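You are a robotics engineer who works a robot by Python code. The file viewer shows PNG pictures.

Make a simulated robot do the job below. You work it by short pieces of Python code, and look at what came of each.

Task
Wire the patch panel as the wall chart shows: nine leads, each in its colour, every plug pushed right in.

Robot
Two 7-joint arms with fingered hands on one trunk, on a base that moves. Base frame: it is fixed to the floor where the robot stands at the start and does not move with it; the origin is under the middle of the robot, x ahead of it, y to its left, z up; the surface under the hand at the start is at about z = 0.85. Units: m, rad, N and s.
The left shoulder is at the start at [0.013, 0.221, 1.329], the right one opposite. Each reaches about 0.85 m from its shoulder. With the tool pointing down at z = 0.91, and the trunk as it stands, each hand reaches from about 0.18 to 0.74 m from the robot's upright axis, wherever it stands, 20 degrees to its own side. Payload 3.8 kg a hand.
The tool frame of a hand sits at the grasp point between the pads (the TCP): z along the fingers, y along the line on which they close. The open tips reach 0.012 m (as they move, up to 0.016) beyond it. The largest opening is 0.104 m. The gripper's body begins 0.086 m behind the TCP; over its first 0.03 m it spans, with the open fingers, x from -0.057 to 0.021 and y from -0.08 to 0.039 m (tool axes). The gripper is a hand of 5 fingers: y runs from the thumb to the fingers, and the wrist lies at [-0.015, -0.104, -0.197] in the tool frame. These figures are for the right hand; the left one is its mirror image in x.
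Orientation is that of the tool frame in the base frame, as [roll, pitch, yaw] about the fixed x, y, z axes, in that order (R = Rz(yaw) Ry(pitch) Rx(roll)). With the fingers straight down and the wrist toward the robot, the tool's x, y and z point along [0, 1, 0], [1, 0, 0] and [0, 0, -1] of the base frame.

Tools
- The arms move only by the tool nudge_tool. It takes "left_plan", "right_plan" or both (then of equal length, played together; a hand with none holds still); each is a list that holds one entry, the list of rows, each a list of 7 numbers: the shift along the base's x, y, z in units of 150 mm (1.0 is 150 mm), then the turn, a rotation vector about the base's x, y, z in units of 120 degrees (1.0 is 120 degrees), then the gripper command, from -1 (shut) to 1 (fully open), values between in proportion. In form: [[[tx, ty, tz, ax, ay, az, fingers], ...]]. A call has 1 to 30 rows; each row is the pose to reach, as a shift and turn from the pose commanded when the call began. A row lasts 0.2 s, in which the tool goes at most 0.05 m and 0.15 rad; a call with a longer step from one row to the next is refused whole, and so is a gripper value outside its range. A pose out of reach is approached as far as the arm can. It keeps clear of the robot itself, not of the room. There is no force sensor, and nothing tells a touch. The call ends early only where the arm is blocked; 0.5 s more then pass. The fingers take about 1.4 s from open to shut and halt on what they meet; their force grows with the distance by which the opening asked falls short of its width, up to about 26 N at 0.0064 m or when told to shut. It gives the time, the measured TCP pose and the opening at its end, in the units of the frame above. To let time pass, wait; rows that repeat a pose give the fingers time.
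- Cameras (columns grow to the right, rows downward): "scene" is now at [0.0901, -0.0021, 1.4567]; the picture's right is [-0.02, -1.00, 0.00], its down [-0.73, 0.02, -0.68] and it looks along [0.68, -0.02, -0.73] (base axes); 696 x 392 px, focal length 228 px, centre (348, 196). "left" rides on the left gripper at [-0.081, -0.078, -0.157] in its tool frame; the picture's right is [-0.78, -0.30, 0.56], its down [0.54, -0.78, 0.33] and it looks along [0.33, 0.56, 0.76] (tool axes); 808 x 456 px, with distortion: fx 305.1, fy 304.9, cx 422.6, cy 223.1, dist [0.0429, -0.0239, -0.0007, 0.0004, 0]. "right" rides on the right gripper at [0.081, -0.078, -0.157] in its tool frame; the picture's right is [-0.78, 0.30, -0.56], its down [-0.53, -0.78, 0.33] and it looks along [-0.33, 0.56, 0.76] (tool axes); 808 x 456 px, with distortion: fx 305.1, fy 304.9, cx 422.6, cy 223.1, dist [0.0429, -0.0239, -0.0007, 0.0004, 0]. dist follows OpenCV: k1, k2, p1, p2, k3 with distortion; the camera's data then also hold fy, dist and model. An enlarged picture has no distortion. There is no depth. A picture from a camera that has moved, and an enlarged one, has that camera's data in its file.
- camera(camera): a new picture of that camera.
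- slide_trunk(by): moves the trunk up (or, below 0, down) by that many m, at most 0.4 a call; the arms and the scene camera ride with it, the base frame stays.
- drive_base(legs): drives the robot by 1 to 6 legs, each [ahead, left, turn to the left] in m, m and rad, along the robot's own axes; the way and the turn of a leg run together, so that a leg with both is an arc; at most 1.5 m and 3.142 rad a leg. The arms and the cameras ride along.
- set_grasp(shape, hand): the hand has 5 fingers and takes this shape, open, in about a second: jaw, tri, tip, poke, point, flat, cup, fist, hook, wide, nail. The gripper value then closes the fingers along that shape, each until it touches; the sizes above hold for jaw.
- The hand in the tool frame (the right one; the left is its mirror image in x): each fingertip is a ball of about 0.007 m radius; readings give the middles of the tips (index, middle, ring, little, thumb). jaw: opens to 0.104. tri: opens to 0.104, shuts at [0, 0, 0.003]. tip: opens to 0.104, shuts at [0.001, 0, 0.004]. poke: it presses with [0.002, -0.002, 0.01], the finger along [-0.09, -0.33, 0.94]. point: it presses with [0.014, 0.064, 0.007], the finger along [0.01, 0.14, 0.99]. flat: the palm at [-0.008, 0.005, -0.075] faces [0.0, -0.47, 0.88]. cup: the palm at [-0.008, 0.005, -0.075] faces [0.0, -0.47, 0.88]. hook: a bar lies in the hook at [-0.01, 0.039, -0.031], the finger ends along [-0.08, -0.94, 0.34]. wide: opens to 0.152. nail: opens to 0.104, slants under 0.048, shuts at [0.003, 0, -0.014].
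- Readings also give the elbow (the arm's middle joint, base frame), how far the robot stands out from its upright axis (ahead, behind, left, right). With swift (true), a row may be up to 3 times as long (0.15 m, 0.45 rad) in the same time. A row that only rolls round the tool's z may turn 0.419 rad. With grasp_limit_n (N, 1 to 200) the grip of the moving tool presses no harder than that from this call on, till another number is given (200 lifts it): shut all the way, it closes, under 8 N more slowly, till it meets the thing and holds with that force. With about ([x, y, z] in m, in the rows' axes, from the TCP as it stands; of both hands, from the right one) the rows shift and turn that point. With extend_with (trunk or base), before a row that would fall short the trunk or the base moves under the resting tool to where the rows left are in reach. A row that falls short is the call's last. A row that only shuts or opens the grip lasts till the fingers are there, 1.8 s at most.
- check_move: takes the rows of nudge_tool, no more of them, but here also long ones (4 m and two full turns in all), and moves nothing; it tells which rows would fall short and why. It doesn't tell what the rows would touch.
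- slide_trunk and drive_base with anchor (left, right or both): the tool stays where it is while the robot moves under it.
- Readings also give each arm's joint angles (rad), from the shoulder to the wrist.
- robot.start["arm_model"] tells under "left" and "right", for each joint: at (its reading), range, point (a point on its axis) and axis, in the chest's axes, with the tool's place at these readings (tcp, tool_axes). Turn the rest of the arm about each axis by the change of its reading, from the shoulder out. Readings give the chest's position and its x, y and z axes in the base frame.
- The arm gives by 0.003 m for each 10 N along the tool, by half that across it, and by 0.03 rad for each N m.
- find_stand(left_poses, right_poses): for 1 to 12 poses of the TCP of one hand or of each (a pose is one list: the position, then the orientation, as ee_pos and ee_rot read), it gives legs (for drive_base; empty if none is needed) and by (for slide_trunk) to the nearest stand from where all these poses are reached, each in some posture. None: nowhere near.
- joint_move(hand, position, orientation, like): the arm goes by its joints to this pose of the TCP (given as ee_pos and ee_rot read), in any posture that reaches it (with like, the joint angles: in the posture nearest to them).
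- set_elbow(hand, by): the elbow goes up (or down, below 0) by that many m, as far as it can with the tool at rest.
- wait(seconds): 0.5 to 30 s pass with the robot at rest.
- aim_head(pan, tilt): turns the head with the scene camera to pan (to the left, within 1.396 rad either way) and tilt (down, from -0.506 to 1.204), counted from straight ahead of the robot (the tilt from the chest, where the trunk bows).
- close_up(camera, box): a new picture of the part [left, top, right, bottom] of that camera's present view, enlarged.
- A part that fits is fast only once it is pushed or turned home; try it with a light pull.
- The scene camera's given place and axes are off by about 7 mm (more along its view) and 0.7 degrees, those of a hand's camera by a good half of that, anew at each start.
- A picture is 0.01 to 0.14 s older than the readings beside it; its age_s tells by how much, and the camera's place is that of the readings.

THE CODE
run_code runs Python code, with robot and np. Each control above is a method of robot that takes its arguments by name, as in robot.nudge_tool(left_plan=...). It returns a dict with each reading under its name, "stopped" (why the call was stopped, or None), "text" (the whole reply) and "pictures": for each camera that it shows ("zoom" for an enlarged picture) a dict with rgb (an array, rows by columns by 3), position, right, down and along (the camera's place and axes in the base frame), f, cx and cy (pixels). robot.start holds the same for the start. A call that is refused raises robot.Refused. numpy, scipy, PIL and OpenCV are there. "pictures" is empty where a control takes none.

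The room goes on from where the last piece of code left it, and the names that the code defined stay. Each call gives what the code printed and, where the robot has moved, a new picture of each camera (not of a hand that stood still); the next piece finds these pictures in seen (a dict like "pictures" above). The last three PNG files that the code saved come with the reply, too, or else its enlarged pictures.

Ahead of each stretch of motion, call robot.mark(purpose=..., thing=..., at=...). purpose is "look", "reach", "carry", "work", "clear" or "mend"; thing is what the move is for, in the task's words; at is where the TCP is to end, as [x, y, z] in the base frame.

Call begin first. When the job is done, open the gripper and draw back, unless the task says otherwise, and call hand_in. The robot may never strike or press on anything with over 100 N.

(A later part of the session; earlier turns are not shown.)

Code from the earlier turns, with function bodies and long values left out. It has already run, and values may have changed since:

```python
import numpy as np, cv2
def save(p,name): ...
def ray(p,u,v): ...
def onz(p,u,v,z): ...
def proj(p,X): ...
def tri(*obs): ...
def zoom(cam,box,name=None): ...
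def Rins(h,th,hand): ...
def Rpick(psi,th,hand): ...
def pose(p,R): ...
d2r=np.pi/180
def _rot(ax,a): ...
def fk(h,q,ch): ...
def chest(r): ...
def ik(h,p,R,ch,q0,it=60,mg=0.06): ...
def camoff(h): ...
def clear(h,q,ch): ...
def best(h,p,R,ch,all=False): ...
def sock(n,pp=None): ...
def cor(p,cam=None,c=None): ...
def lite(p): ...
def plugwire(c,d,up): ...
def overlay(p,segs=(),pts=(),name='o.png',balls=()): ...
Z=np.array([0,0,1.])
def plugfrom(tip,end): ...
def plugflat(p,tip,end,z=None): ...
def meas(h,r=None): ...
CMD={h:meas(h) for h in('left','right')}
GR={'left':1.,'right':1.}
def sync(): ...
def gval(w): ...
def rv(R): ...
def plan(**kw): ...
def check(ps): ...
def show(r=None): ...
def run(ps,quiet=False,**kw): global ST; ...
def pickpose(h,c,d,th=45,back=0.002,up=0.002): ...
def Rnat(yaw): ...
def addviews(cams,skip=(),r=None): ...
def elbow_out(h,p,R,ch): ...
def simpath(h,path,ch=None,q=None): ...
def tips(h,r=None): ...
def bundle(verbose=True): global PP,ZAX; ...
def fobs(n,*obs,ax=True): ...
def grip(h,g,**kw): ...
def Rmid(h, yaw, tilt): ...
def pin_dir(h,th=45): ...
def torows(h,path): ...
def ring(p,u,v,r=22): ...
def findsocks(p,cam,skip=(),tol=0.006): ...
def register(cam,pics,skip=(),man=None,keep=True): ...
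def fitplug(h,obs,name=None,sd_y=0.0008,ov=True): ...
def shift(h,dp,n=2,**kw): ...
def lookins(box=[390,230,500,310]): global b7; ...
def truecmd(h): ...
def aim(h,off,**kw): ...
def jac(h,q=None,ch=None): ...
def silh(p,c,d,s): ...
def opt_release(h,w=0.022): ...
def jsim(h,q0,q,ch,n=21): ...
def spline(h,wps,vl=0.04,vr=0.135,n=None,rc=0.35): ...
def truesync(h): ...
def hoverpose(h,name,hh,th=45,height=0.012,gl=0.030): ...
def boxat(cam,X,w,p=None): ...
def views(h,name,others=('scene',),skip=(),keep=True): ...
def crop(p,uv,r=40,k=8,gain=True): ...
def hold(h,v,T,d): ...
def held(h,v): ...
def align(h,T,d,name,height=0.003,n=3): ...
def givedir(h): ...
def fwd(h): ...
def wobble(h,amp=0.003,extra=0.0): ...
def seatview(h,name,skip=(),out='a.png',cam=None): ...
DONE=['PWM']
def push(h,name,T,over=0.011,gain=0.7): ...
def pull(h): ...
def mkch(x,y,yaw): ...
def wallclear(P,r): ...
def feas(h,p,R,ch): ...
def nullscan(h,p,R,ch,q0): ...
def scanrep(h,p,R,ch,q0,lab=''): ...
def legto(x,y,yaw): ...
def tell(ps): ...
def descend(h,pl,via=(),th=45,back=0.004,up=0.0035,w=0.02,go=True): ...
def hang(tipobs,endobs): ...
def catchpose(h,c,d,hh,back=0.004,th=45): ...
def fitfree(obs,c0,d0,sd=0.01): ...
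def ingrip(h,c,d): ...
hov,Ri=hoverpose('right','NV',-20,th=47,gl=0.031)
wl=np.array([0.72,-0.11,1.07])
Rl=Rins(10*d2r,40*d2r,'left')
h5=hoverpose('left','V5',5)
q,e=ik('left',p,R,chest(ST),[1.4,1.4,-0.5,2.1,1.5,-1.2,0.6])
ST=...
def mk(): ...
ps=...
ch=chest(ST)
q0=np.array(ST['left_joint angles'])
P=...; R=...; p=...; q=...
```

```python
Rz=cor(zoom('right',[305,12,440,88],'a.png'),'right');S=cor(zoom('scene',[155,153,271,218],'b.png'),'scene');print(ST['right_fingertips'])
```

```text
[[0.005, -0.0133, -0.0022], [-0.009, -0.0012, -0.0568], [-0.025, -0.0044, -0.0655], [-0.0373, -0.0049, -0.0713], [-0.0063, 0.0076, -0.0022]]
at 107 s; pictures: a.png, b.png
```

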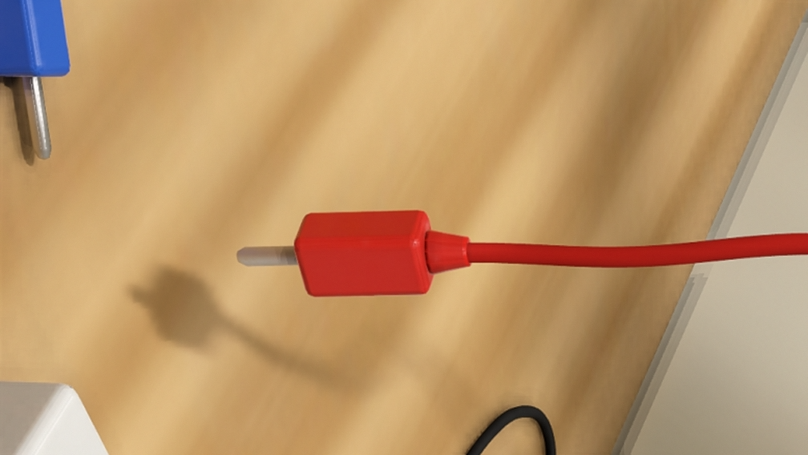

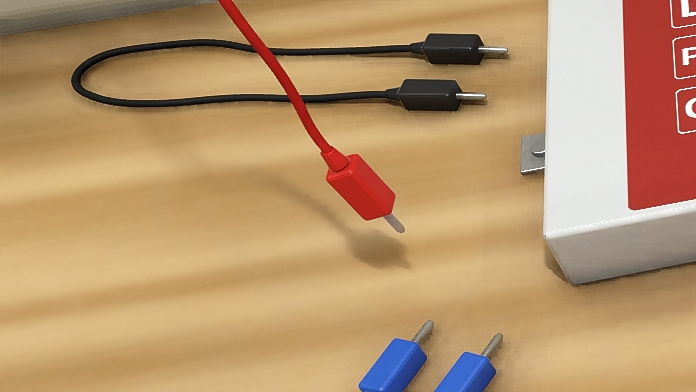

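```python
Rz=register('right',[zoom('right',[305,12,440,88]),zoom('right',[100,150,400,440])],skip=DONE)[0]
S=register('scene',[zoom('scene',[155,153,271,218]),zoom('scene',[245,120,430,200])],skip=DONE)[0]
c,d=hang([(Rz,236,257),(S,403,232)],[(Rz,468,252),(S,327,151)])
vd=c-Rz['position'];az=np.degrees(np.arctan2(vd[1],vd[0]));print(az,az+24.5-90)
def approach(h,c,d,hh,via=(),w=0.03,th=48,back=0.002,go=True):
    pc,Rc=catchpose(h,c,d,hh,back=back,th=th);truesync(h)
    hv=Rc[:,2]-(Rc[:,2]@d)*d;hv/=np.linalg.norm(hv);g=gval(w)
    path=[(p,R,g) for p,R,_ in spline(h,list(via)+[(pc-0.06*hv,Rc,g)])]+[(pc-f*hv,Rc,g) for f in(0.04,0.02,0.007,0)]
    if tell({h:path}) and go:
        run({h:path});v=cor(zoom(h,[360,230,495,330] if h=='left' else [350,230,485,330]),h)
        overlay(v,plugwire(c,d,Rc[:,1]),balls=[(t,.007) for t in tips(h)],name='a.png');return v
robot.mark(purpose='mend',thing='red lead, hanging plug',at=list(map(float,c)))
v=approach('right',c,d,az+24.5-90+5,via=[([0.63,0.1,1.0],Rins(-12*d2r,47*d2r,'right'),None)],go=False)
```

```text
right [[], ['DIR', 'DGND', 'B', 'C', 'D', 'V5', 'V6', 'E', 'F', 'G1', 'G2', 'G3', 'H']] dx [-0.4 -0.2 -0.1 -1.5  0.8  0.5] rms mm 0.024
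scene [[], ['DGND', 'B', 'C', 'D', 'V5', 'V6', 'E', 'F', 'G1', 'G2', 'G3', 'H', 'ECHO']] dx [ 0.2  0.1 -0.6  0.5 -0.4  0.2] rms mm 0.021
(array([0.7164, 0.1822, 0.892 ]), [0.0001, 0.0001]) (array([0.7204, 0.1903, 0.9391]), [0.0001, 0.0001]) len 0.0479 centre [0.7187 0.1868 0.9185] dir [-0.0841 -0.1687 -0.9821]
52.70489964103426 -12.79510035896574
right 13 rows | every row is in reach | sim err 0.000 clear 0.083 at 0 [ 0.3346 -0.353   1.0595] end q [ 1.11 -0.32 -1.3   1.13  0.49 -0.97 -0.64] elbow [ 0.3925 -0.1399  1.0621]
at 107 s; pictures: scene, 301_zoom.png, 302_zoom.png, 303_zoom.png
```

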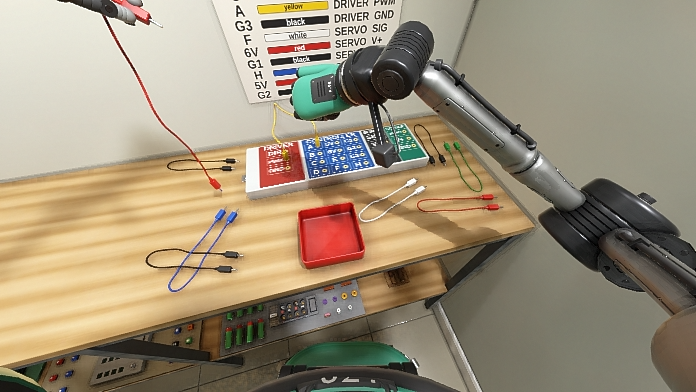

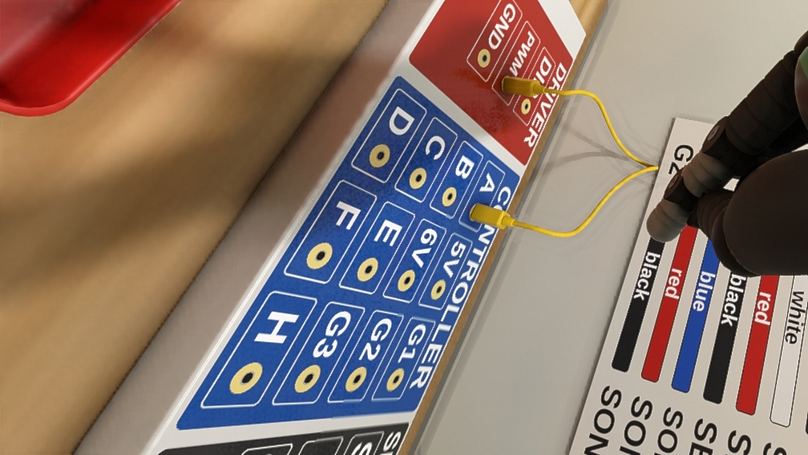

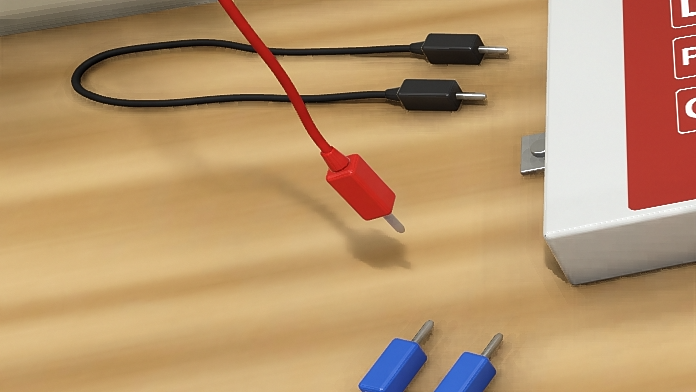

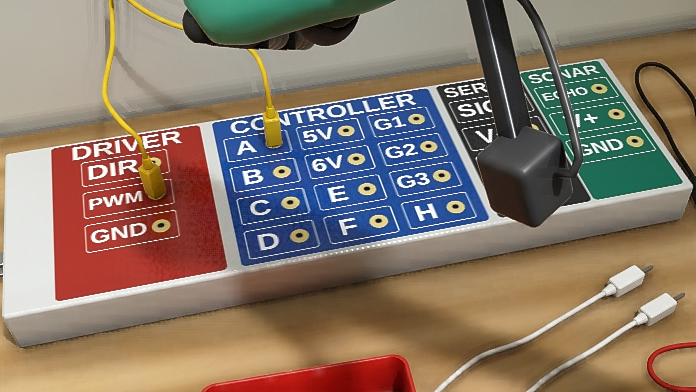

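```python
v=approach('right',c,d,az+24.5-90+5,via=[([0.63,0.1,1.0],Rins(-12*d2r,47*d2r,'right'),None)])
print(ingrip('right',c,d),ST['right_fingertips'])
```

```text
right 13 rows | every row is in reach | sim err 0.000 clear 0.083 at 0 [ 0.3346 -0.353   1.0595] end q [ 1.11 -0.32 -1.3   1.13  0.49 -0.97 -0.64] elbow [ 0.3925 -0.1399  1.0621]
left pos [0.69   0.1402 1.2506] err mm [0.  0.2 0.6] rot err [-0.004 -0.005 -0.002] gap 0.0059 q [0.506, 1.487, 0.183, 2.22, 1.485, -0.92, 0.377] elbow [0.3844, 0.5059, 1.1901]
right pos [0.7177 0.1866 0.923 ] err mm [ 1.6 -1.4 -0.3] rot err [-0.    -0.004  0.001] gap 0.0301 q [1.302, -0.279, -1.504, 1.154, 0.668, -0.881, -0.463] elbow [0.4114, -0.1541, 1.0984]
t 110.0 stopped None chest [0.1628, 0.0374, 1.196]
plug centre from pinch: ahead -2.2, to index 1.5, below 1.7 mm
(np.float64(-0.002186876120330328), np.float64(0.0015359651807705823), np.float64(0.001716759417310207), array([ 0.9882, -0.1404, -0.0605])) [[0.0, 0.0221, 0.0053], [-0.0093, -0.0039, -0.0467], [-0.0253, -0.0071, -0.0546], [-0.0359, -0.0074, -0.0619], [-0.0007, -0.023, 0.0032]]
at 110 s; pictures: scene, right, a.png
```

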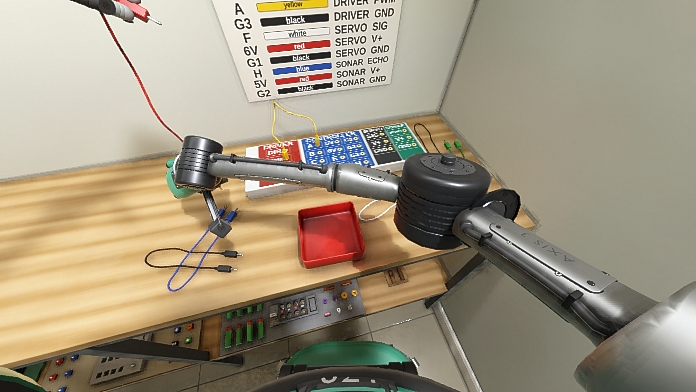

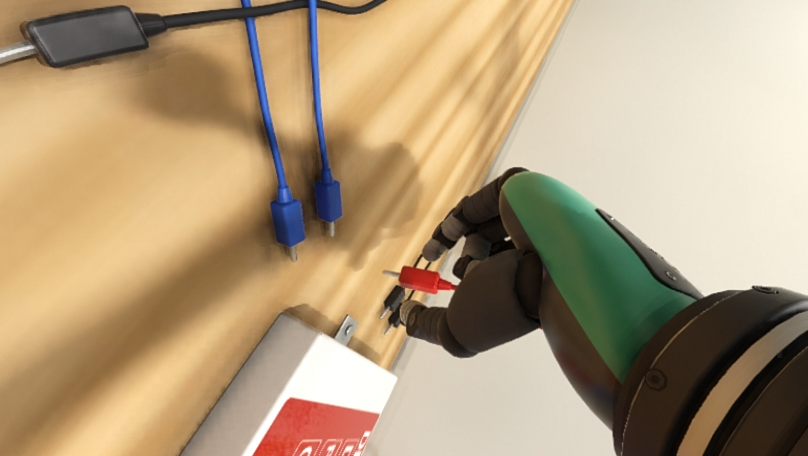

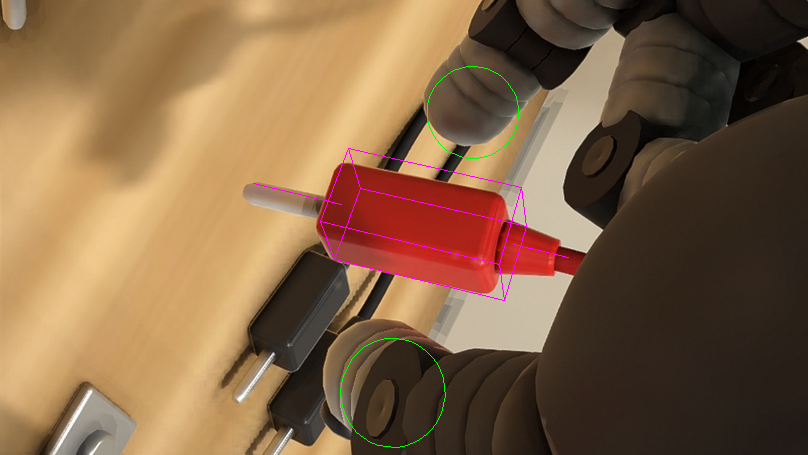

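```python
a_,l_,b_,hv=ingrip('right',c,d)
run({'right':[(CMD['right'][0]-0.0015*hv,CMD['right'][1],GR['right']),(CMD['right'][0]-0.0015*hv,CMD['right'][1],-1)]},grasp_limit_n=14)
print(ST['right_fingertips'])
v=cor(zoom('right',[350,230,485,330],'a.png'),'right')
```

```text
plug centre from pinch: ahead -2.2, to index 1.5, below 1.7 mm
left pos [0.6898 0.1403 1.2507] err mm [-0.2  0.3  0.7] rot err [-0.003 -0.006 -0.001] gap 0.0059 q [0.506, 1.487, 0.183, 2.22, 1.485, -0.92, 0.377] elbow [0.3844, 0.5059, 1.1901]
right pos [0.7154 0.1873 0.9239] err mm [ 0.7 -0.9  0.5] rot err [-0.    -0.004  0.001] gap 0.0096 q [1.302, -0.279, -1.504, 1.159, 0.665, -0.883, -0.461] elbow [0.4114, -0.1541, 1.0984]
t 112.0 stopped None chest [0.1627, 0.0375, 1.196]
[[0.0012, 0.0127, 0.0032], [-0.0087, -0.0035, -0.0505], [-0.0239, -0.0071, -0.0606], [-0.0355, -0.008, -0.0655], [0.0005, -0.0088, 0.0026]]
at 112 s; pictures: scene, right, a.png
```

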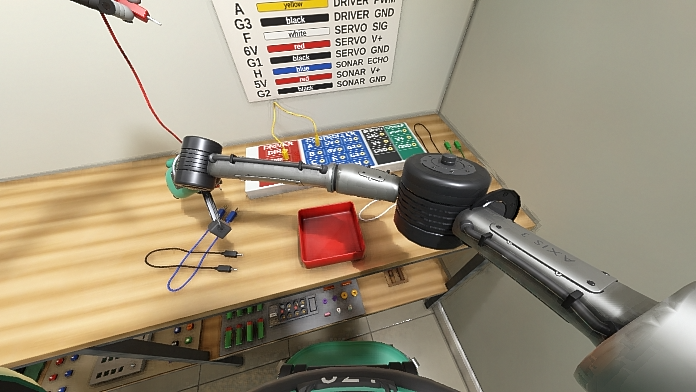

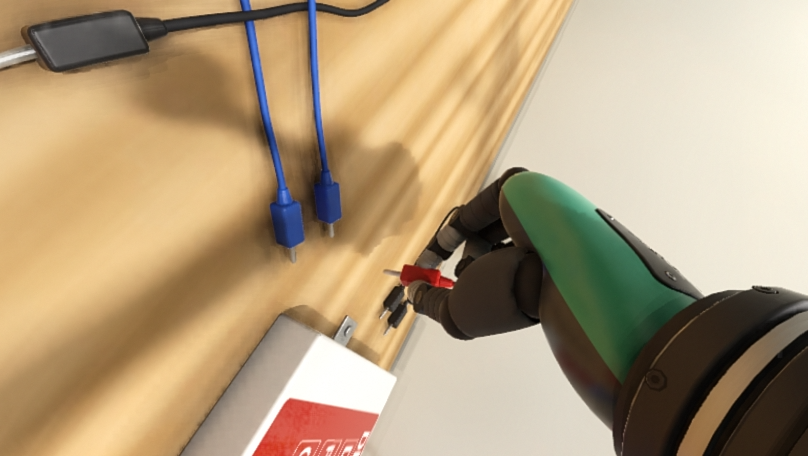

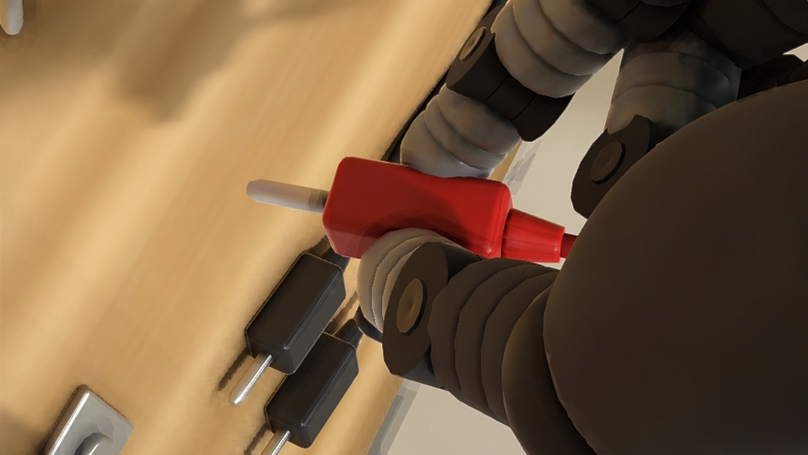

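```python
robot.mark(purpose='carry',thing='red lead to SONAR V+ and CONTROLLER 5V',at=list(map(float,hov)))
truesync('left');truesync('right')
ps=plan(right=[([0.69,0.13,0.99],None,None),([0.68,-0.1,1.0],Rins(-18*d2r,47*d2r,'right'),None)],left=[([0.70,0.06,1.19],Rmid('left',-55,38),None)],vl=0.035)
if tell(ps): run(ps,grasp_limit_n=14)
print(ST['right_fingertips'][0],ST['right_fingertips'][4])
truesync('left');truesync('right')
hov,Ri=hoverpose('right','NV',-20,th=47,gl=0.029)
ps=plan(right=[(hov+[-0.02,0.02,0.04],Ri,None),(hov,Ri,None)],left=[(wl,Rl,None)],vl=0.035);ch=chest(ST)
def elbowopts(h,path,step=3):
    ch=chest(ST);e0=ST[h+'_elbow'][2]
    for q in nullscan(h,*meas(h),ch,ST[h+'_joint angles'])[::step]:
        E=fk(h,q,ch)[2][3]
        if E[2]>e0+0.12: continue
        o=simpath(h,path,q=q);print('by %.3f'%(E[2]-e0),q[:3].round(2),round(clear(h,q,ch),3),'->',o[-1][3],round(min(x[2] for x in o),3),round(max(x[1] for x in o),3))
elbowopts('right',ps['right'])
```

```text
right 11 rows | every row is in reach | sim err 0.000 clear 0.028 at 10 [ 0.308  -0.4062  1.1041] end q [ 1.26  0.68 -1.28  1.99  0.77 -0.85 -0.43] elbow [ 0.308  -0.4062  1.1041]
left 11 rows | every row is in reach | sim err 0.000 clear 0.124 at 3 [0.3658 0.5092 1.2388] end q [-0.08  1.85  0.36  2.18  1.85 -0.25  0.05] elbow [0.3875 0.4907 1.2765]
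left pos [0.7009 0.0605 1.1901] err mm [0.9 0.5 0.1] rot err [-0.007  0.002 -0.003] gap 0.0066 q [-0.087, 1.833, 0.36, 2.178, 1.84, -0.248, 0.047] elbow [0.3876, 0.4919, 1.2728]
right pos [ 0.6817 -0.1011  0.9984] err mm [ 1.7 -1.1 -1.6] rot err [ 0.001 -0.002 -0.   ] gap 0.0096 q [1.307, 0.693, -1.337, 1.99, 0.771, -0.815, -0.394] elbow [0.308, -0.4118, 1.1167]
t 114.7 stopped None chest [0.1626, 0.0374, 1.1962]
[0.0012, 0.0127, 0.0032] [0.0005, -0.0088, 0.0026]
by -0.181 [ 0.4  -0.29 -0.26] -0.017 -> [ 0.3257 -0.2536  0.9795] -0.012 0.0
by -0.184 [ 0.47 -0.07 -0.38] 0.006 -> [ 0.3086 -0.2905  0.98  ] 0.008 0.0
by -0.171 [ 0.57  0.14 -0.51] 0.028 -> [ 0.2934 -0.3289  0.9908] 0.035 0.0
by -0.143 [ 0.7   0.33 -0.66] 0.078 -> [ 0.282  -0.3648  1.012 ] 0.059 0.0
by -0.105 [ 0.85  0.48 -0.84] 0.078 -> [ 0.2755 -0.3942  1.0408] 0.024 0.0
by -0.062 [ 1.04  0.6  -1.04] 0.048 -> [ 0.2738 -0.415   1.0725] 0.0 0.0
by -0.017 [ 1.24  0.67 -1.26] 0.029 -> [ 0.2757 -0.4276  1.1034] -0.012 0.0
by 0.027 [ 1.45  0.7  -1.49] 0.02 -> [ 0.2799 -0.4339  1.1315] -0.017 0.0
by 0.071 [ 1.66  0.7  -1.71] 0.02 -> [ 0.2851 -0.4355  1.155 ] -0.015 0.0
by 0.113 [ 1.86  0.66 -1.92] 0.027 -> [ 0.3177 -0.4112  1.2395] 0.005 0.0
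at 115 s; pictures: scene, right, left
```

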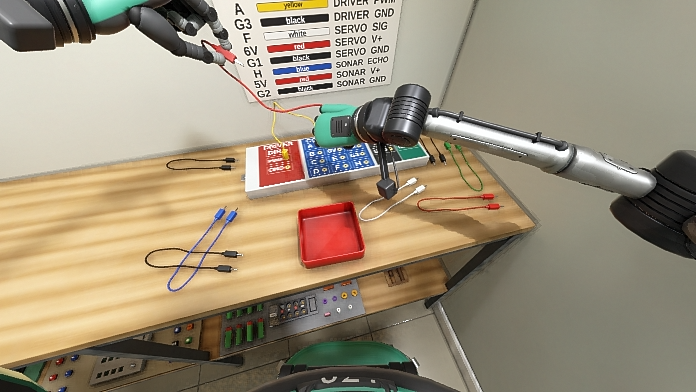

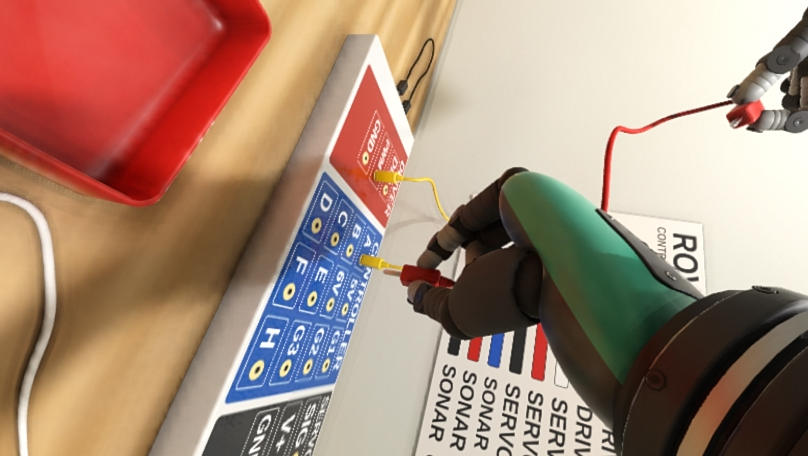

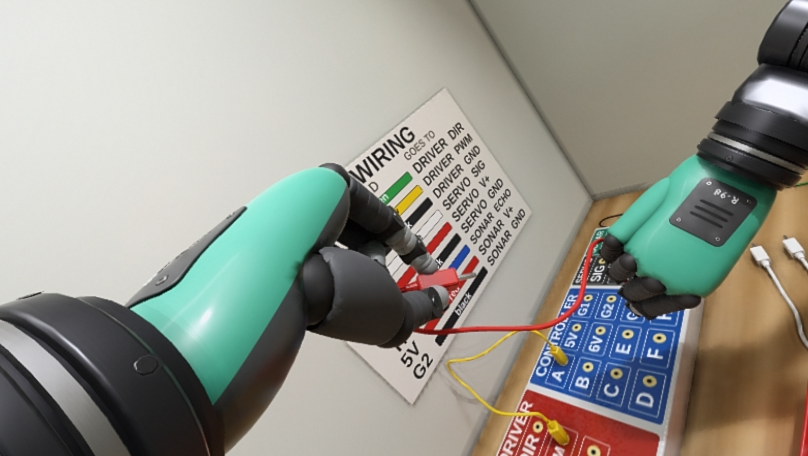

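```python
ext=ps['left']+[(ps['left'][-1][0]+(h5[0]-ps['left'][-1][0])*f,h5[1],-1) for f in(.25,.5,.75,1)]
elbowopts('left',ext)
q0=np.array(ST['left_joint angles'])
for p,R in(([0.71,0.02,1.15],Rins(20*d2r,40*d2r,'left')),):
    for q in nullscan('left',np.array(p),R,ch,[1.2,0.7,-0.9,1.9,0.8,-1.4,0.3])[::5]:
        P,C,c_=jsim('left',q0,q,ch);print(p,q.round(2),fk('left',q,ch)[2][3],'max dist',np.linalg.norm(P-meas('right')[0],axis=1).max().round(3),'minz',P[:,2].min().round(3),round(c_,3))
```

```text
by 0.056 [0.06 2.05 0.14] 0.168 -> [0.5377 0.318  1.266 ] 0.108 0.261
by 0.048 [0.04 2.02 0.16] 0.168 -> [0.5377 0.318  1.266 ] 0.108 0.261
by 0.037 [0.03 1.97 0.2 ] 0.168 -> [0.5377 0.318  1.266 ] 0.108 0.261
by 0.018 [-0.02  1.9   0.27] 0.168 -> [0.5377 0.318  1.266 ] 0.108 0.261
by -0.010 [-0.16  1.8   0.45] 0.168 -> [0.5375 0.3163 1.2685] 0.098 0.095
by -0.031 [-0.37  1.73  0.69] 0.168 -> [0.5375 0.3163 1.2685] 0.101 0.095
by -0.044 [-0.62  1.7   0.95] 0.168 -> [0.5375 0.3163 1.2685] 0.114 0.095
by -0.053 [-0.86  1.69  1.21] 0.168 -> [0.5375 0.3163 1.2685] 0.124 0.095
[0.71, 0.02, 1.15] [ 0.89  0.08 -0.23  2.1   0.23 -1.93 -0.76] [0.4879 0.185  1.009 ] max dist 0.296 minz 1.09 0.063
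[0.71, 0.02, 1.15] [ 1.    0.4  -0.42  2.1   0.54 -1.81 -0.45] [0.5173 0.2682 1.0458] max dist 0.284 minz 1.095 0.104
[0.71, 0.02, 1.15] [ 1.21  0.69 -0.69  2.1   0.79 -1.62 -0.21] [0.5285 0.3364 1.1092] max dist 0.278 minz 1.105 0.132
[0.71, 0.02, 1.15] [ 1.52  0.88 -1.04  2.1   0.97 -1.42 -0.04] [0.5229 0.3769 1.1778] max dist 0.277 minz 1.116 0.14
[0.71, 0.02, 1.15] [ 1.88  0.96 -1.44  2.1   1.09 -1.24  0.07] [0.5086 0.3948 1.2384] max dist 0.278 minz 1.126 0.15
[0.71, 0.02, 1.15] [ 2.26  0.94 -1.85  2.1   1.19 -1.06  0.16] [0.488  0.3983 1.2955] max dist 0.279 minz 1.134 0.148
[0.71, 0.02, 1.15] [ 2.61  0.82 -2.24  2.1   1.29 -0.85  0.25] [0.4574 0.3861 1.3572] max dist 0.278 minz 1.132 0.133
at 115 s; pictures: none, as the robot has not moved
```

```python
ST=robot.set_elbow(hand='right',by=-0.15);sync();show()
p,R=np.array([0.71,0.02,1.15]),Rins(20*d2r,40*d2r,'left')
try:
    ST=robot.joint_move(hand='left',position=p.tolist(),orientation=pose([0,0,0],R)[3:],like=[1.3,0.75,-0.8,2.1,0.85,-1.55,-0.15]);sync();show()
except robot.Refused as ex: print(ex)
truesync('left');truesync('right')
ps=plan(right=[(hov+[-0.02,0.02,0.04],Ri,None),(hov,Ri,None)],left=[(wl,Rl,None)],vl=0.035)
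tell(ps);print([round(float(np.linalg.norm(a_[0]-b_[0])),2) for a_,b_ in zip(ps['left'],ps['right'])])
```

```text
left pos [0.7007 0.0609 1.1904] err mm [0. 0. 0.] rot err [0. 0. 0.] gap 0.0069 q [-0.084, 1.833, 0.36, 2.178, 1.84, -0.25, 0.049] elbow [0.3876, 0.4919, 1.2728]
right pos [ 0.6819 -0.101   0.9984] err mm [0. 0. 0.] rot err [0. 0. 0.] gap 0.0095 q [0.681, 0.318, -0.644, 1.988, 0.6, -1.203, -0.935] elbow [0.2821, -0.3084, 0.9708]
t 116.2 stopped None chest [0.1627, 0.0377, 1.1959]
it found no way there; nothing moved
right 10 rows | every row is in reach | sim err 0.000 clear 0.062 at 7 [ 0.271  -0.3695  1.0082] end q [ 0.8   0.48 -0.4   1.31  1.17 -0.99 -1.68] elbow [ 0.2829 -0.3616  1.0096]
left 10 rows | every row is in reach | sim err 0.118 clear 0.119 at 9 [0.4838 0.3394 1.3598] end q [-0.62  2.51  0.54  1.98  2.8   0.13 -1.4 ] elbow [0.4838 0.3394 1.3598]
[0.25, 0.25, 0.25, 0.26, 0.26, 0.27, 0.27, 0.28, 0.28, 0.28]
at 116 s; pictures: scene
```

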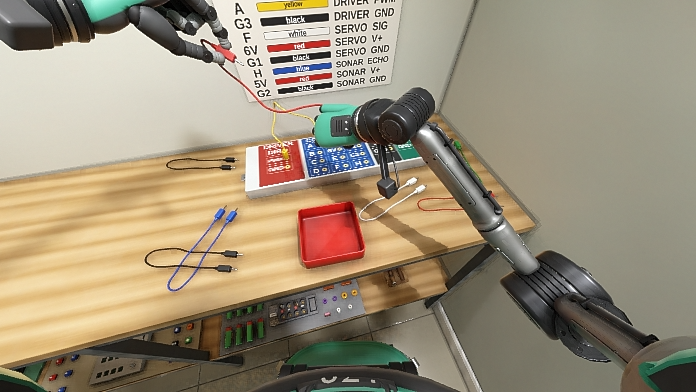

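```python
def check2(ps):
    return robot.check_move(**{h+'_plan':[torows(h,p)] for h,p in ps.items()})['text']
e_l=ps['left']+[(ps['left'][-1][0]+(h5[0]-0.03*Z-ps['left'][-1][0])*f,h5[1],-1) for f in np.linspace(0.2,1,5)]
e_r=ps['right']+[(hov+np.array([-0.1,0,0.1])*f,Ri,-1) for f in np.linspace(0.2,1,5)]
print(check2(dict(left=e_l,right=e_r))[:600])
for p,R in(([0.68,0.17,1.08],Rins(5*d2r,40*d2r,'left')),([0.67,0.15,1.06],Rins(0,45*d2r,'left')),([0.68,0.14,1.10],Rins(-10*d2r,40*d2r,'left'))):
    pth=spline('left',[(p,R,None),(wl,Rl,None),(h5[0],h5[1],None)]);o=simpath('left',pth)
    print(p,[round(float(x[0][1]),2) for x in o],max(x[1] for x in o))
```

```text
left hand would fall short: row 11, 12, 13, 14, 15 (row 11: joint 1, 2 at its end (1 is at the shoulder); short by 0.011 m and 0.035 rad; the last pose is in reach with the trunk moved by -0.1 m; with extend_with the robot looks for a place from which the rows are in reach)
left fingertips at the last pose, as now bent (base frame): [[0.815, -0.148, 0.898], [0.778, -0.14, 0.948], [0.784, -0.137, 0.964], [0.789, -0.135, 0.976], [0.814, -0.127, 0.899]]
right fingertips at the last pose, as now bent (base frame): [[0.67, -0.34, 1.027], [0.629, -0.34, 1.076], [0.634, -0.345, 1.092], [0.638, -0.348
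[0.68, 0.17, 1.08] [1.81, 1.75, 1.69, 1.62, 1.53, 1.44, 1.36, 1.41, 1.83, 2.06, 2.21, 2.34, 2.47, 2.51, 2.51, 2.51, 2.51, 2.51, 2.51, 2.51] 0.09537126553387078
[0.67, 0.15, 1.06] [1.81, 1.75, 1.69, 1.61, 1.51, 1.41, 1.33, 1.3, 1.52, 1.96, 2.14, 2.29, 2.43, 2.51, 2.51, 2.51, 2.51, 2.51, 2.51, 2.51] 0.09537126553387078
[0.68, 0.14, 1.1] [1.8, 1.75, 1.72, 1.69, 1.66, 1.64, 1.61, 1.58, 1.68, 1.94, 2.2, 2.39, 2.5, 2.51, 2.51, 2.51, 2.51, 2.51, 2.51, 2.51] 0.09537126553387061
at 116 s; pictures: scene
```

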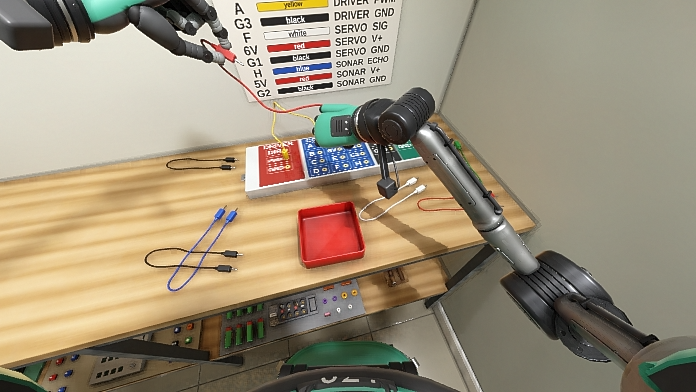

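```python
ps=plan(left=[([0.67,0.15,1.06],Rins(0,45*d2r,'left'),None)])
if tell(ps): run(ps)
truesync('left')
pth=spline('left',[(wl,Rl,None),(h5[0],h5[1],None)]);elbowopts('left',pth)
```

```text
left 9 rows | every row is in reach | sim err 0.000 clear 0.116 at 8 [0.353  0.5045 1.1077] end q [-0.16  1.25  0.42  2.42  1.26 -0.95 -0.79] elbow [0.353  0.5045 1.1077]
left pos [0.6699 0.151  1.0586] err mm [-0.1  1.  -1.4] rot err [ 0.003 -0.005  0.   ] gap 0.0071 q [-0.182, 1.236, 0.431, 2.423, 1.255, -0.951, -0.805] elbow [0.3491, 0.5047, 1.1059]
right pos [ 0.6821 -0.1011  0.9981] err mm [ 2.5 -1.4 -1.3] rot err [-0.003 -0.    -0.004] gap 0.0095 q [0.682, 0.319, -0.648, 1.988, 0.599, -1.201, -0.934] elbow [0.2844, -0.3094, 0.972]
t 118.5 stopped None chest [0.1626, 0.0375, 1.1958]
by 0.072 [-1.02  1.44  1.19] 0.115 -> [0.5376 0.3164 1.268 ] 0.125 0.095
by 0.060 [-0.76  1.42  0.94] 0.115 -> [0.5376 0.3164 1.268 ] 0.125 0.095
by 0.043 [-0.5   1.38  0.7 ] 0.115 -> [0.5376 0.3164 1.268 ] 0.121 0.095
by 0.014 [-0.25  1.29  0.48] 0.115 -> [0.5376 0.3164 1.268 ] 0.114 0.095
by -0.034 [-0.04  1.12  0.34] 0.115 -> [0.5113 0.2356 1.0324] 0.098 0.0
by -0.090 [0.09 0.9  0.28] 0.115 -> [0.5017 0.227  1.0188] 0.093 0.0
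by -0.137 [0.19 0.65 0.27] 0.083 -> [0.4852 0.2106 0.9999] 0.063 0.0
by -0.169 [0.27 0.42 0.29] 0.053 -> [0.4646 0.1876 0.9828] 0.034 0.0
by -0.183 [0.34 0.19 0.33] 0.037 -> [0.4417 0.1589 0.9713] 0.025 0.0
at 119 s; pictures: scene, left
```

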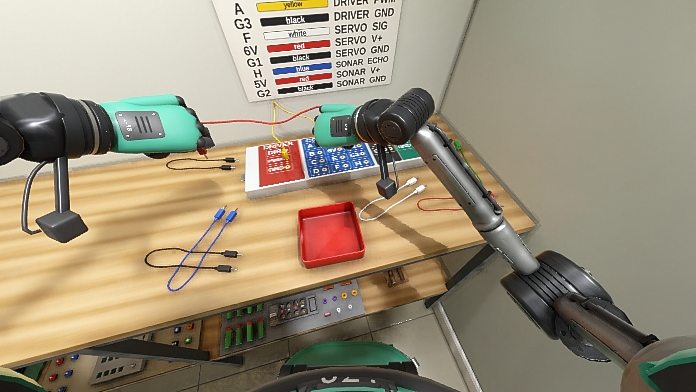

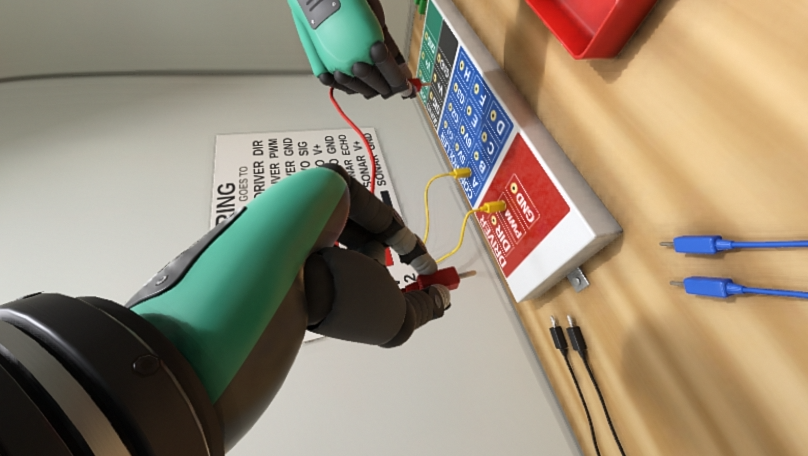

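```python
ST=robot.set_elbow(hand='left',by=-0.09);sync();truesync('left');truesync('right')
wl=np.array([0.74,-0.145,0.995]);Rl=Rins(0,45*d2r,'left')
ps=plan(right=[([0.70,-0.15,1.0],None,None),(hov+[-0.02,0.02,0.035],Ri,None),(hov,Ri,None)],left=[([0.68,0.05,1.04],None,None),(wl+[-0.01,0.01,0.01],Rl,None),(wl,Rl,None)],vl=0.035)
print([round(float(np.linalg.norm(a_[0]-b_[0])),2) for a_,b_ in zip(ps['left'],ps['right'])],check2(ps)[:100])
def tell(ps):
    c=check2({h:(p if len(p)<=30 else [p[i] for i in np.linspace(0,len(p)-1,30).round().astype(int)]) for h,p in ps.items()});ok=c.startswith('every');print(c.split('\nleft fingertips')[0].split('\nright fingertips')[0][:400])
    for h,p in ps.items():
        o=simpath(h,p);k=int(np.argmin([x[2] for x in o]))
        print(h,len(p),'rows | sim err %.3f clear %.3f at %d'%(max(x[1] for x in o),o[k][2],k),o[k][3],'end q',o[-1][0].round(2),'elbow',o[-1][3])
        ok&=o[k][2]>0.012 and max(x[1] for x in o)<0.01
    return ok
if tell(ps):
    run(ps);vo,vs,vl_=views('right','NV',others=('scene','left'),skip=DONE)
```

```text
[0.25, 0.25, 0.25, 0.24, 0.24, 0.24, 0.23, 0.23, 0.22, 0.22] every row is in reach
left fingertips at the last pose, as now bent (base frame): [[0.741, -0.154, 0
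every row is in reach
right 10 rows | sim err 0.000 clear 0.063 at 7 [ 0.2699 -0.3692  1.007 ] end q [ 0.8   0.48 -0.4   1.31  1.17 -0.98 -1.68] elbow [ 0.2828 -0.3621  1.0099]
left 10 rows | sim err 0.000 clear 0.070 at 6 [0.4752 0.2957 0.9963] end q [ 0.87  0.27 -0.75  1.74  0.43 -1.17 -0.65] elbow [0.4885 0.2297 1.0024]
left pos [ 0.7393 -0.1423  0.998 ] err mm [-0.7  2.7  3. ] rot err [ 0.002 -0.001 -0.   ] gap 0.0066 q [0.848, 0.251, -0.724, 1.747, 0.415, -1.194, -0.679] elbow [0.4854, 0.2243, 0.9985]
right pos [ 0.7643 -0.3498  0.9305] err mm [-0.2  1.3  0.9] rot err [-0.005  0.002 -0.003] gap 0.0095 q [0.796, 0.485, -0.401, 1.321, 1.162, -0.986, -1.665] elbow [0.2807, -0.3618, 1.0117]
t 125.9 stopped None chest [0.1624, 0.0374, 1.196]
right [['NV', 'NGND'], ['E', 'G1', 'G2', 'G3', 'H'], ['NV', 'NGND']] dx [-0.7 -0.4  1.1 -0.6 -0.1  1. ] rms mm 0.037
scene [['G1', 'G2', 'G3', 'SIG', 'SV', 'SGND', 'ECHO', 'NV', 'NGND'], ['DGND', 'V5', 'V6', 'E', 'F', 'G3', 'H', 'ECHO', 'NV', 'NGND']] dx [ 0.1  0.2 -0.3  0.8 -0.3  0.2] rms mm 0.037
left [['SGND', 'ECHO', 'NV', 'NGND'], ['B', 'C', 'D', 'V5', 'V6', 'E', 'F', 'G1', 'G2', 'G3', 'H']] dx [-1.1 -0.3  0.6 -1.1  0.8 -0.7] rms mm 0.018
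at 126 s; pictures: scene, right, left, a.png, b.png, c.png
```

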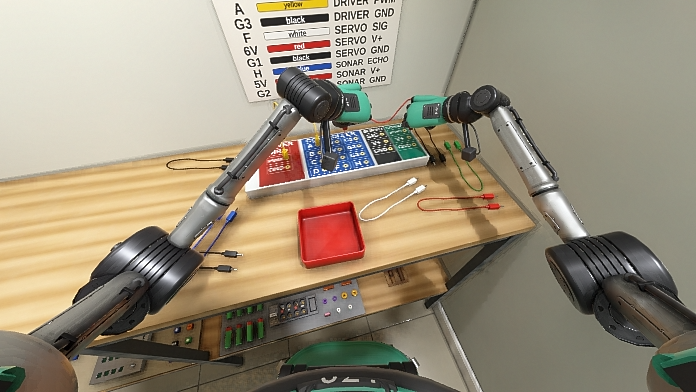

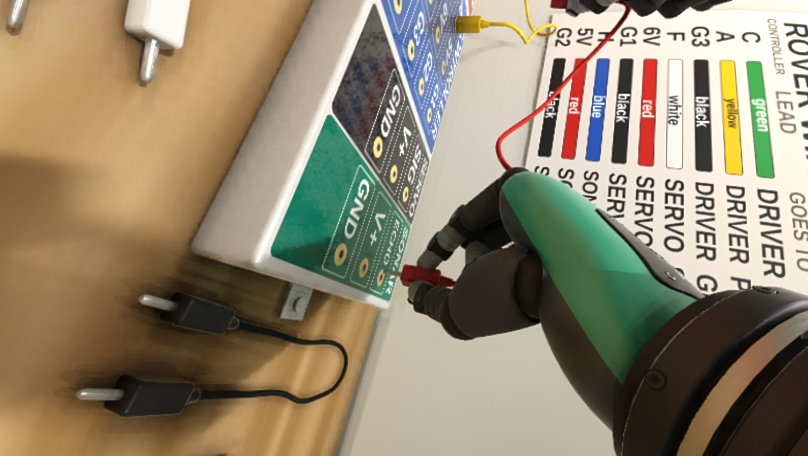

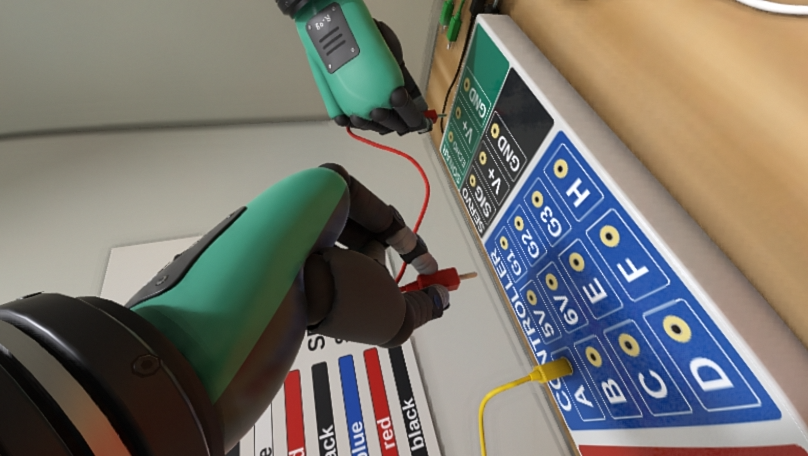

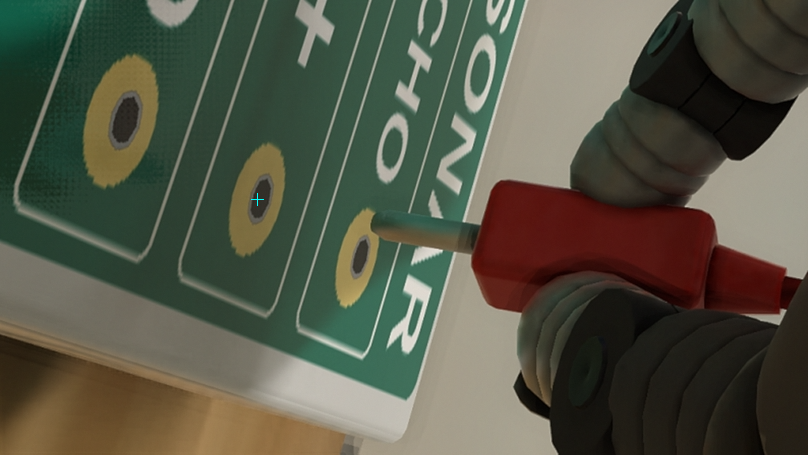

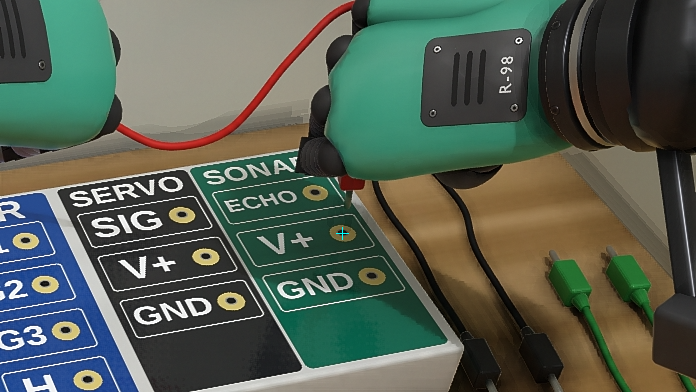

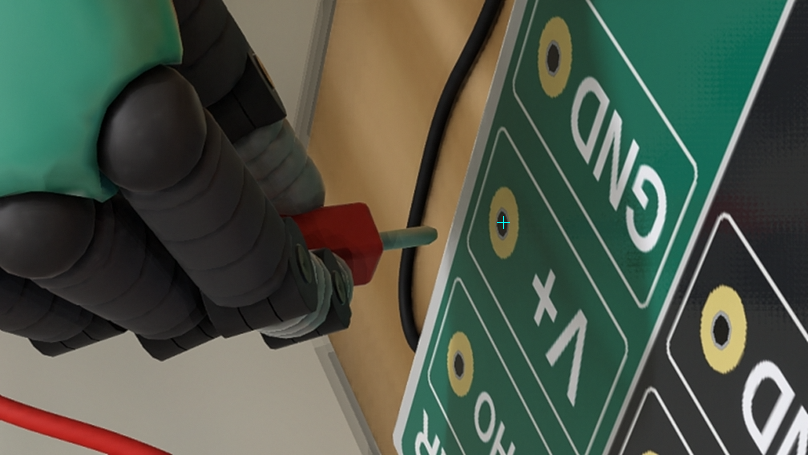

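```python
T,d=fitplug('right',[(vo,0,(370,223)),(vo,.048,(783,289)),(vo,None,(475,239)),(vl_,0,(438,234)),(vl_,None,(384,240))],name='NV',ov=False)
hold('right',vo,T,d)
def near(h,name,other):
    vo,v2=views(h,name,others=(other,),skip=DONE+[name])
    T,d=held(h,vo);print('offset',((T-sock(name))*1e3).round(2),'dir',d)
    overlay(vo,[],[T,sock(name)],'a.png');overlay(crop(v2,proj(v2,T),r=40,k=8) if other=='scene' else v2,[],[T,sock(name)],'b.png')
    return T,d,vo,v2
robot.mark(purpose='work',thing='red plug into SONAR V+',at=list(map(float,sock('NV')+0.018*Z)))
align('right',T,d,'NV');T,d,vo,v2=near('right','NV','left')
```

```text
tip [ 0.7687 -0.3517  0.8997] dir [-0.0135 -0.0637 -0.9979] tilt deg 3.7 | tool tip [ 0.0192 -0.      0.0245] dir [ 0.7236 -0.0586  0.6878] grip from tip 0.0289 off 0.0002 -0.0029 res [ 0.4 -0.2 -0.4 -0.  -0.2  0.2  0.1 -0.2 -1.5  0.3 -0.7 -0.1]
offset mm [ 1.49  0.46 13.92]
lag [ 0.0001 -0.0012 -0.0009]
left pos [ 0.7397 -0.1422  0.9977] err mm [-0.3  2.8  2.7] rot err [ 0.002 -0.001 -0.   ] gap 0.0074 q [0.848, 0.251, -0.723, 1.747, 0.415, -1.194, -0.679] elbow [0.4869, 0.228, 0.9979]
right pos [ 0.7635 -0.3506  0.9198] err mm [1.1 1.6 0.2] rot err [ 0.003  0.004 -0.003] gap 0.0095 q [0.768, 0.473, -0.367, 1.283, 1.236, -0.967, -1.721] elbow [0.2793, -0.3613, 1.003]
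t 127.0 stopped None chest [0.1627, 0.0372, 1.196]
right [['NGND'], ['E', 'G2', 'G3', 'H'], ['NGND']] dx [ 0.2 -0.5  0.4 -0.5 -0.2  0.2] rms mm 0.029
left [['SGND', 'ECHO', 'NGND'], ['B', 'C', 'D', 'V5', 'V6', 'E', 'F', 'G1', 'G2', 'G3', 'H']] dx [-1.  -0.6  0.3 -0.2 -0.1 -1. ] rms mm 0.018
offset [0.63 0.87 1.65] dir [-0.0009  0.0052 -1.    ]
at 127 s; pictures: scene, right, a.png, b.png
```

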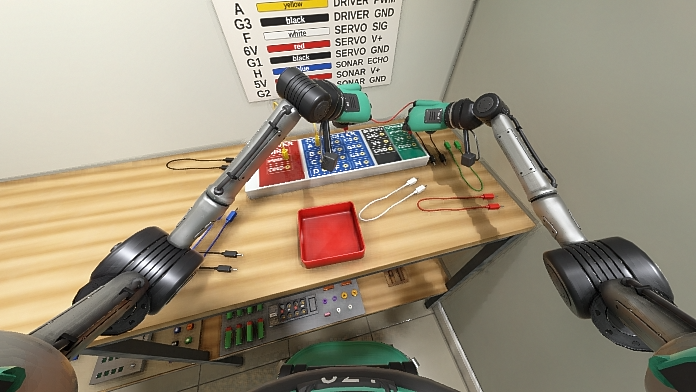

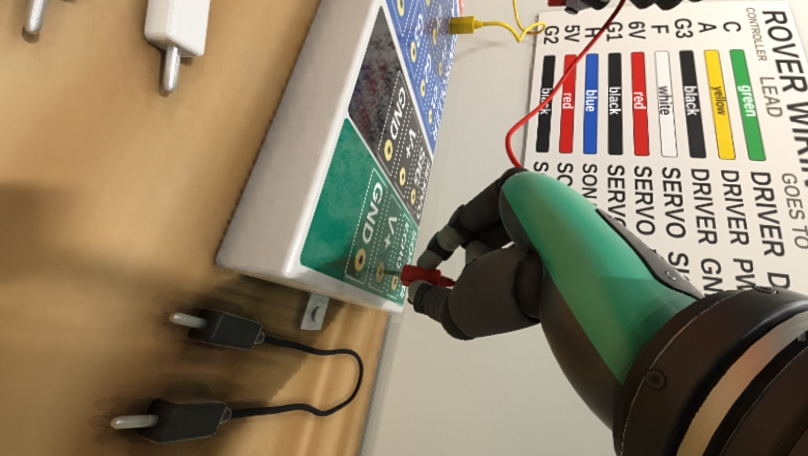

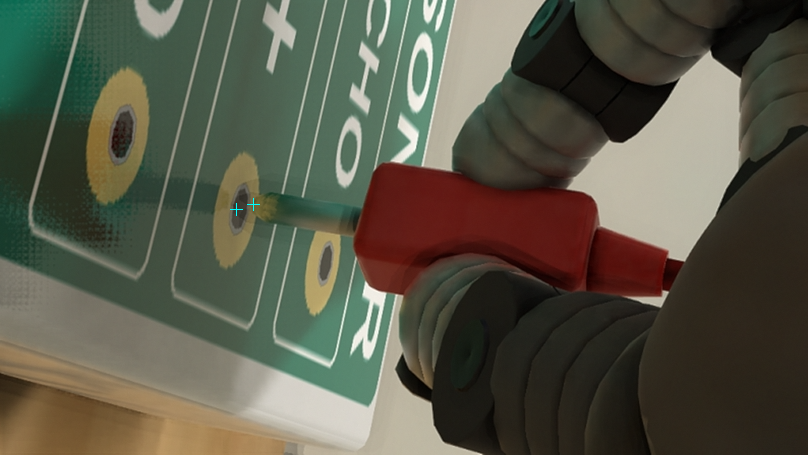

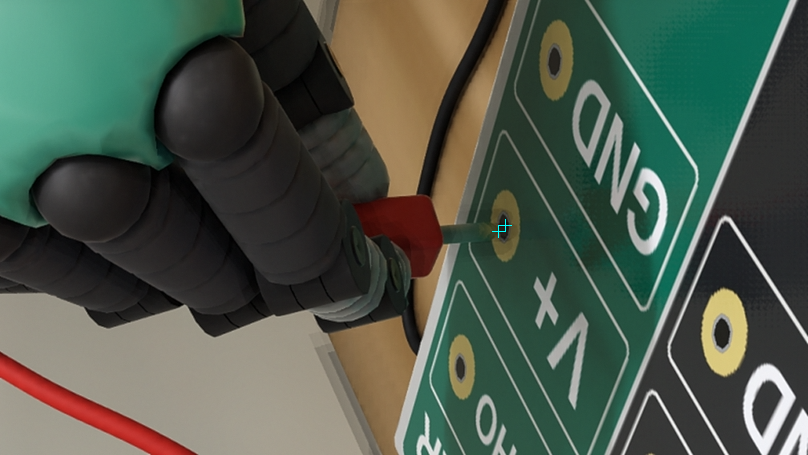

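```python
push('right','NV',T,over=0.009)
v=seatview('right','NV',DONE);v2=seatview('right','NV',DONE,out='b.png',cam='left');print(ST['right_fingertips'][0],ST['right_fingertips'][4])
```

```text
give [ 0.1649 -0.0154  1.    ]
left pos [ 0.7416 -0.1423  0.9992] err mm [1.6 2.7 4.2] rot err [ 0.002 -0.004  0.001] gap 0.0071 q [0.848, 0.251, -0.723, 1.744, 0.417, -1.192, -0.681] elbow [0.4848, 0.2263, 0.9997]
right pos [ 0.7597 -0.3526  0.8995] err mm [-0.   2.1  6.7] rot err [ 0.003 -0.008 -0.003] gap 0.0096 q [0.737, 0.464, -0.356, 1.257, 1.26, -0.932, -1.782] elbow [0.2758, -0.3559, 0.9982]
t 128.8 stopped None chest [0.1623, 0.0386, 1.1967]
right [[], [], []] dx [0. 0. 0. 0. 0. 0.] rms mm None
virtual tip [ -1.6   0.7 -16.1] lag [-0.2 -2.1 -6.9]
left [['SGND', 'ECHO', 'NGND']] dx [-0.  -0.  -0.2 -0.7  1.3 -0.6] rms mm 0.031
[0.0008, 0.0127, 0.0036] [-0.0034, -0.0087, 0.0025]
at 129 s; pictures: scene, right, a.png, b.png
```

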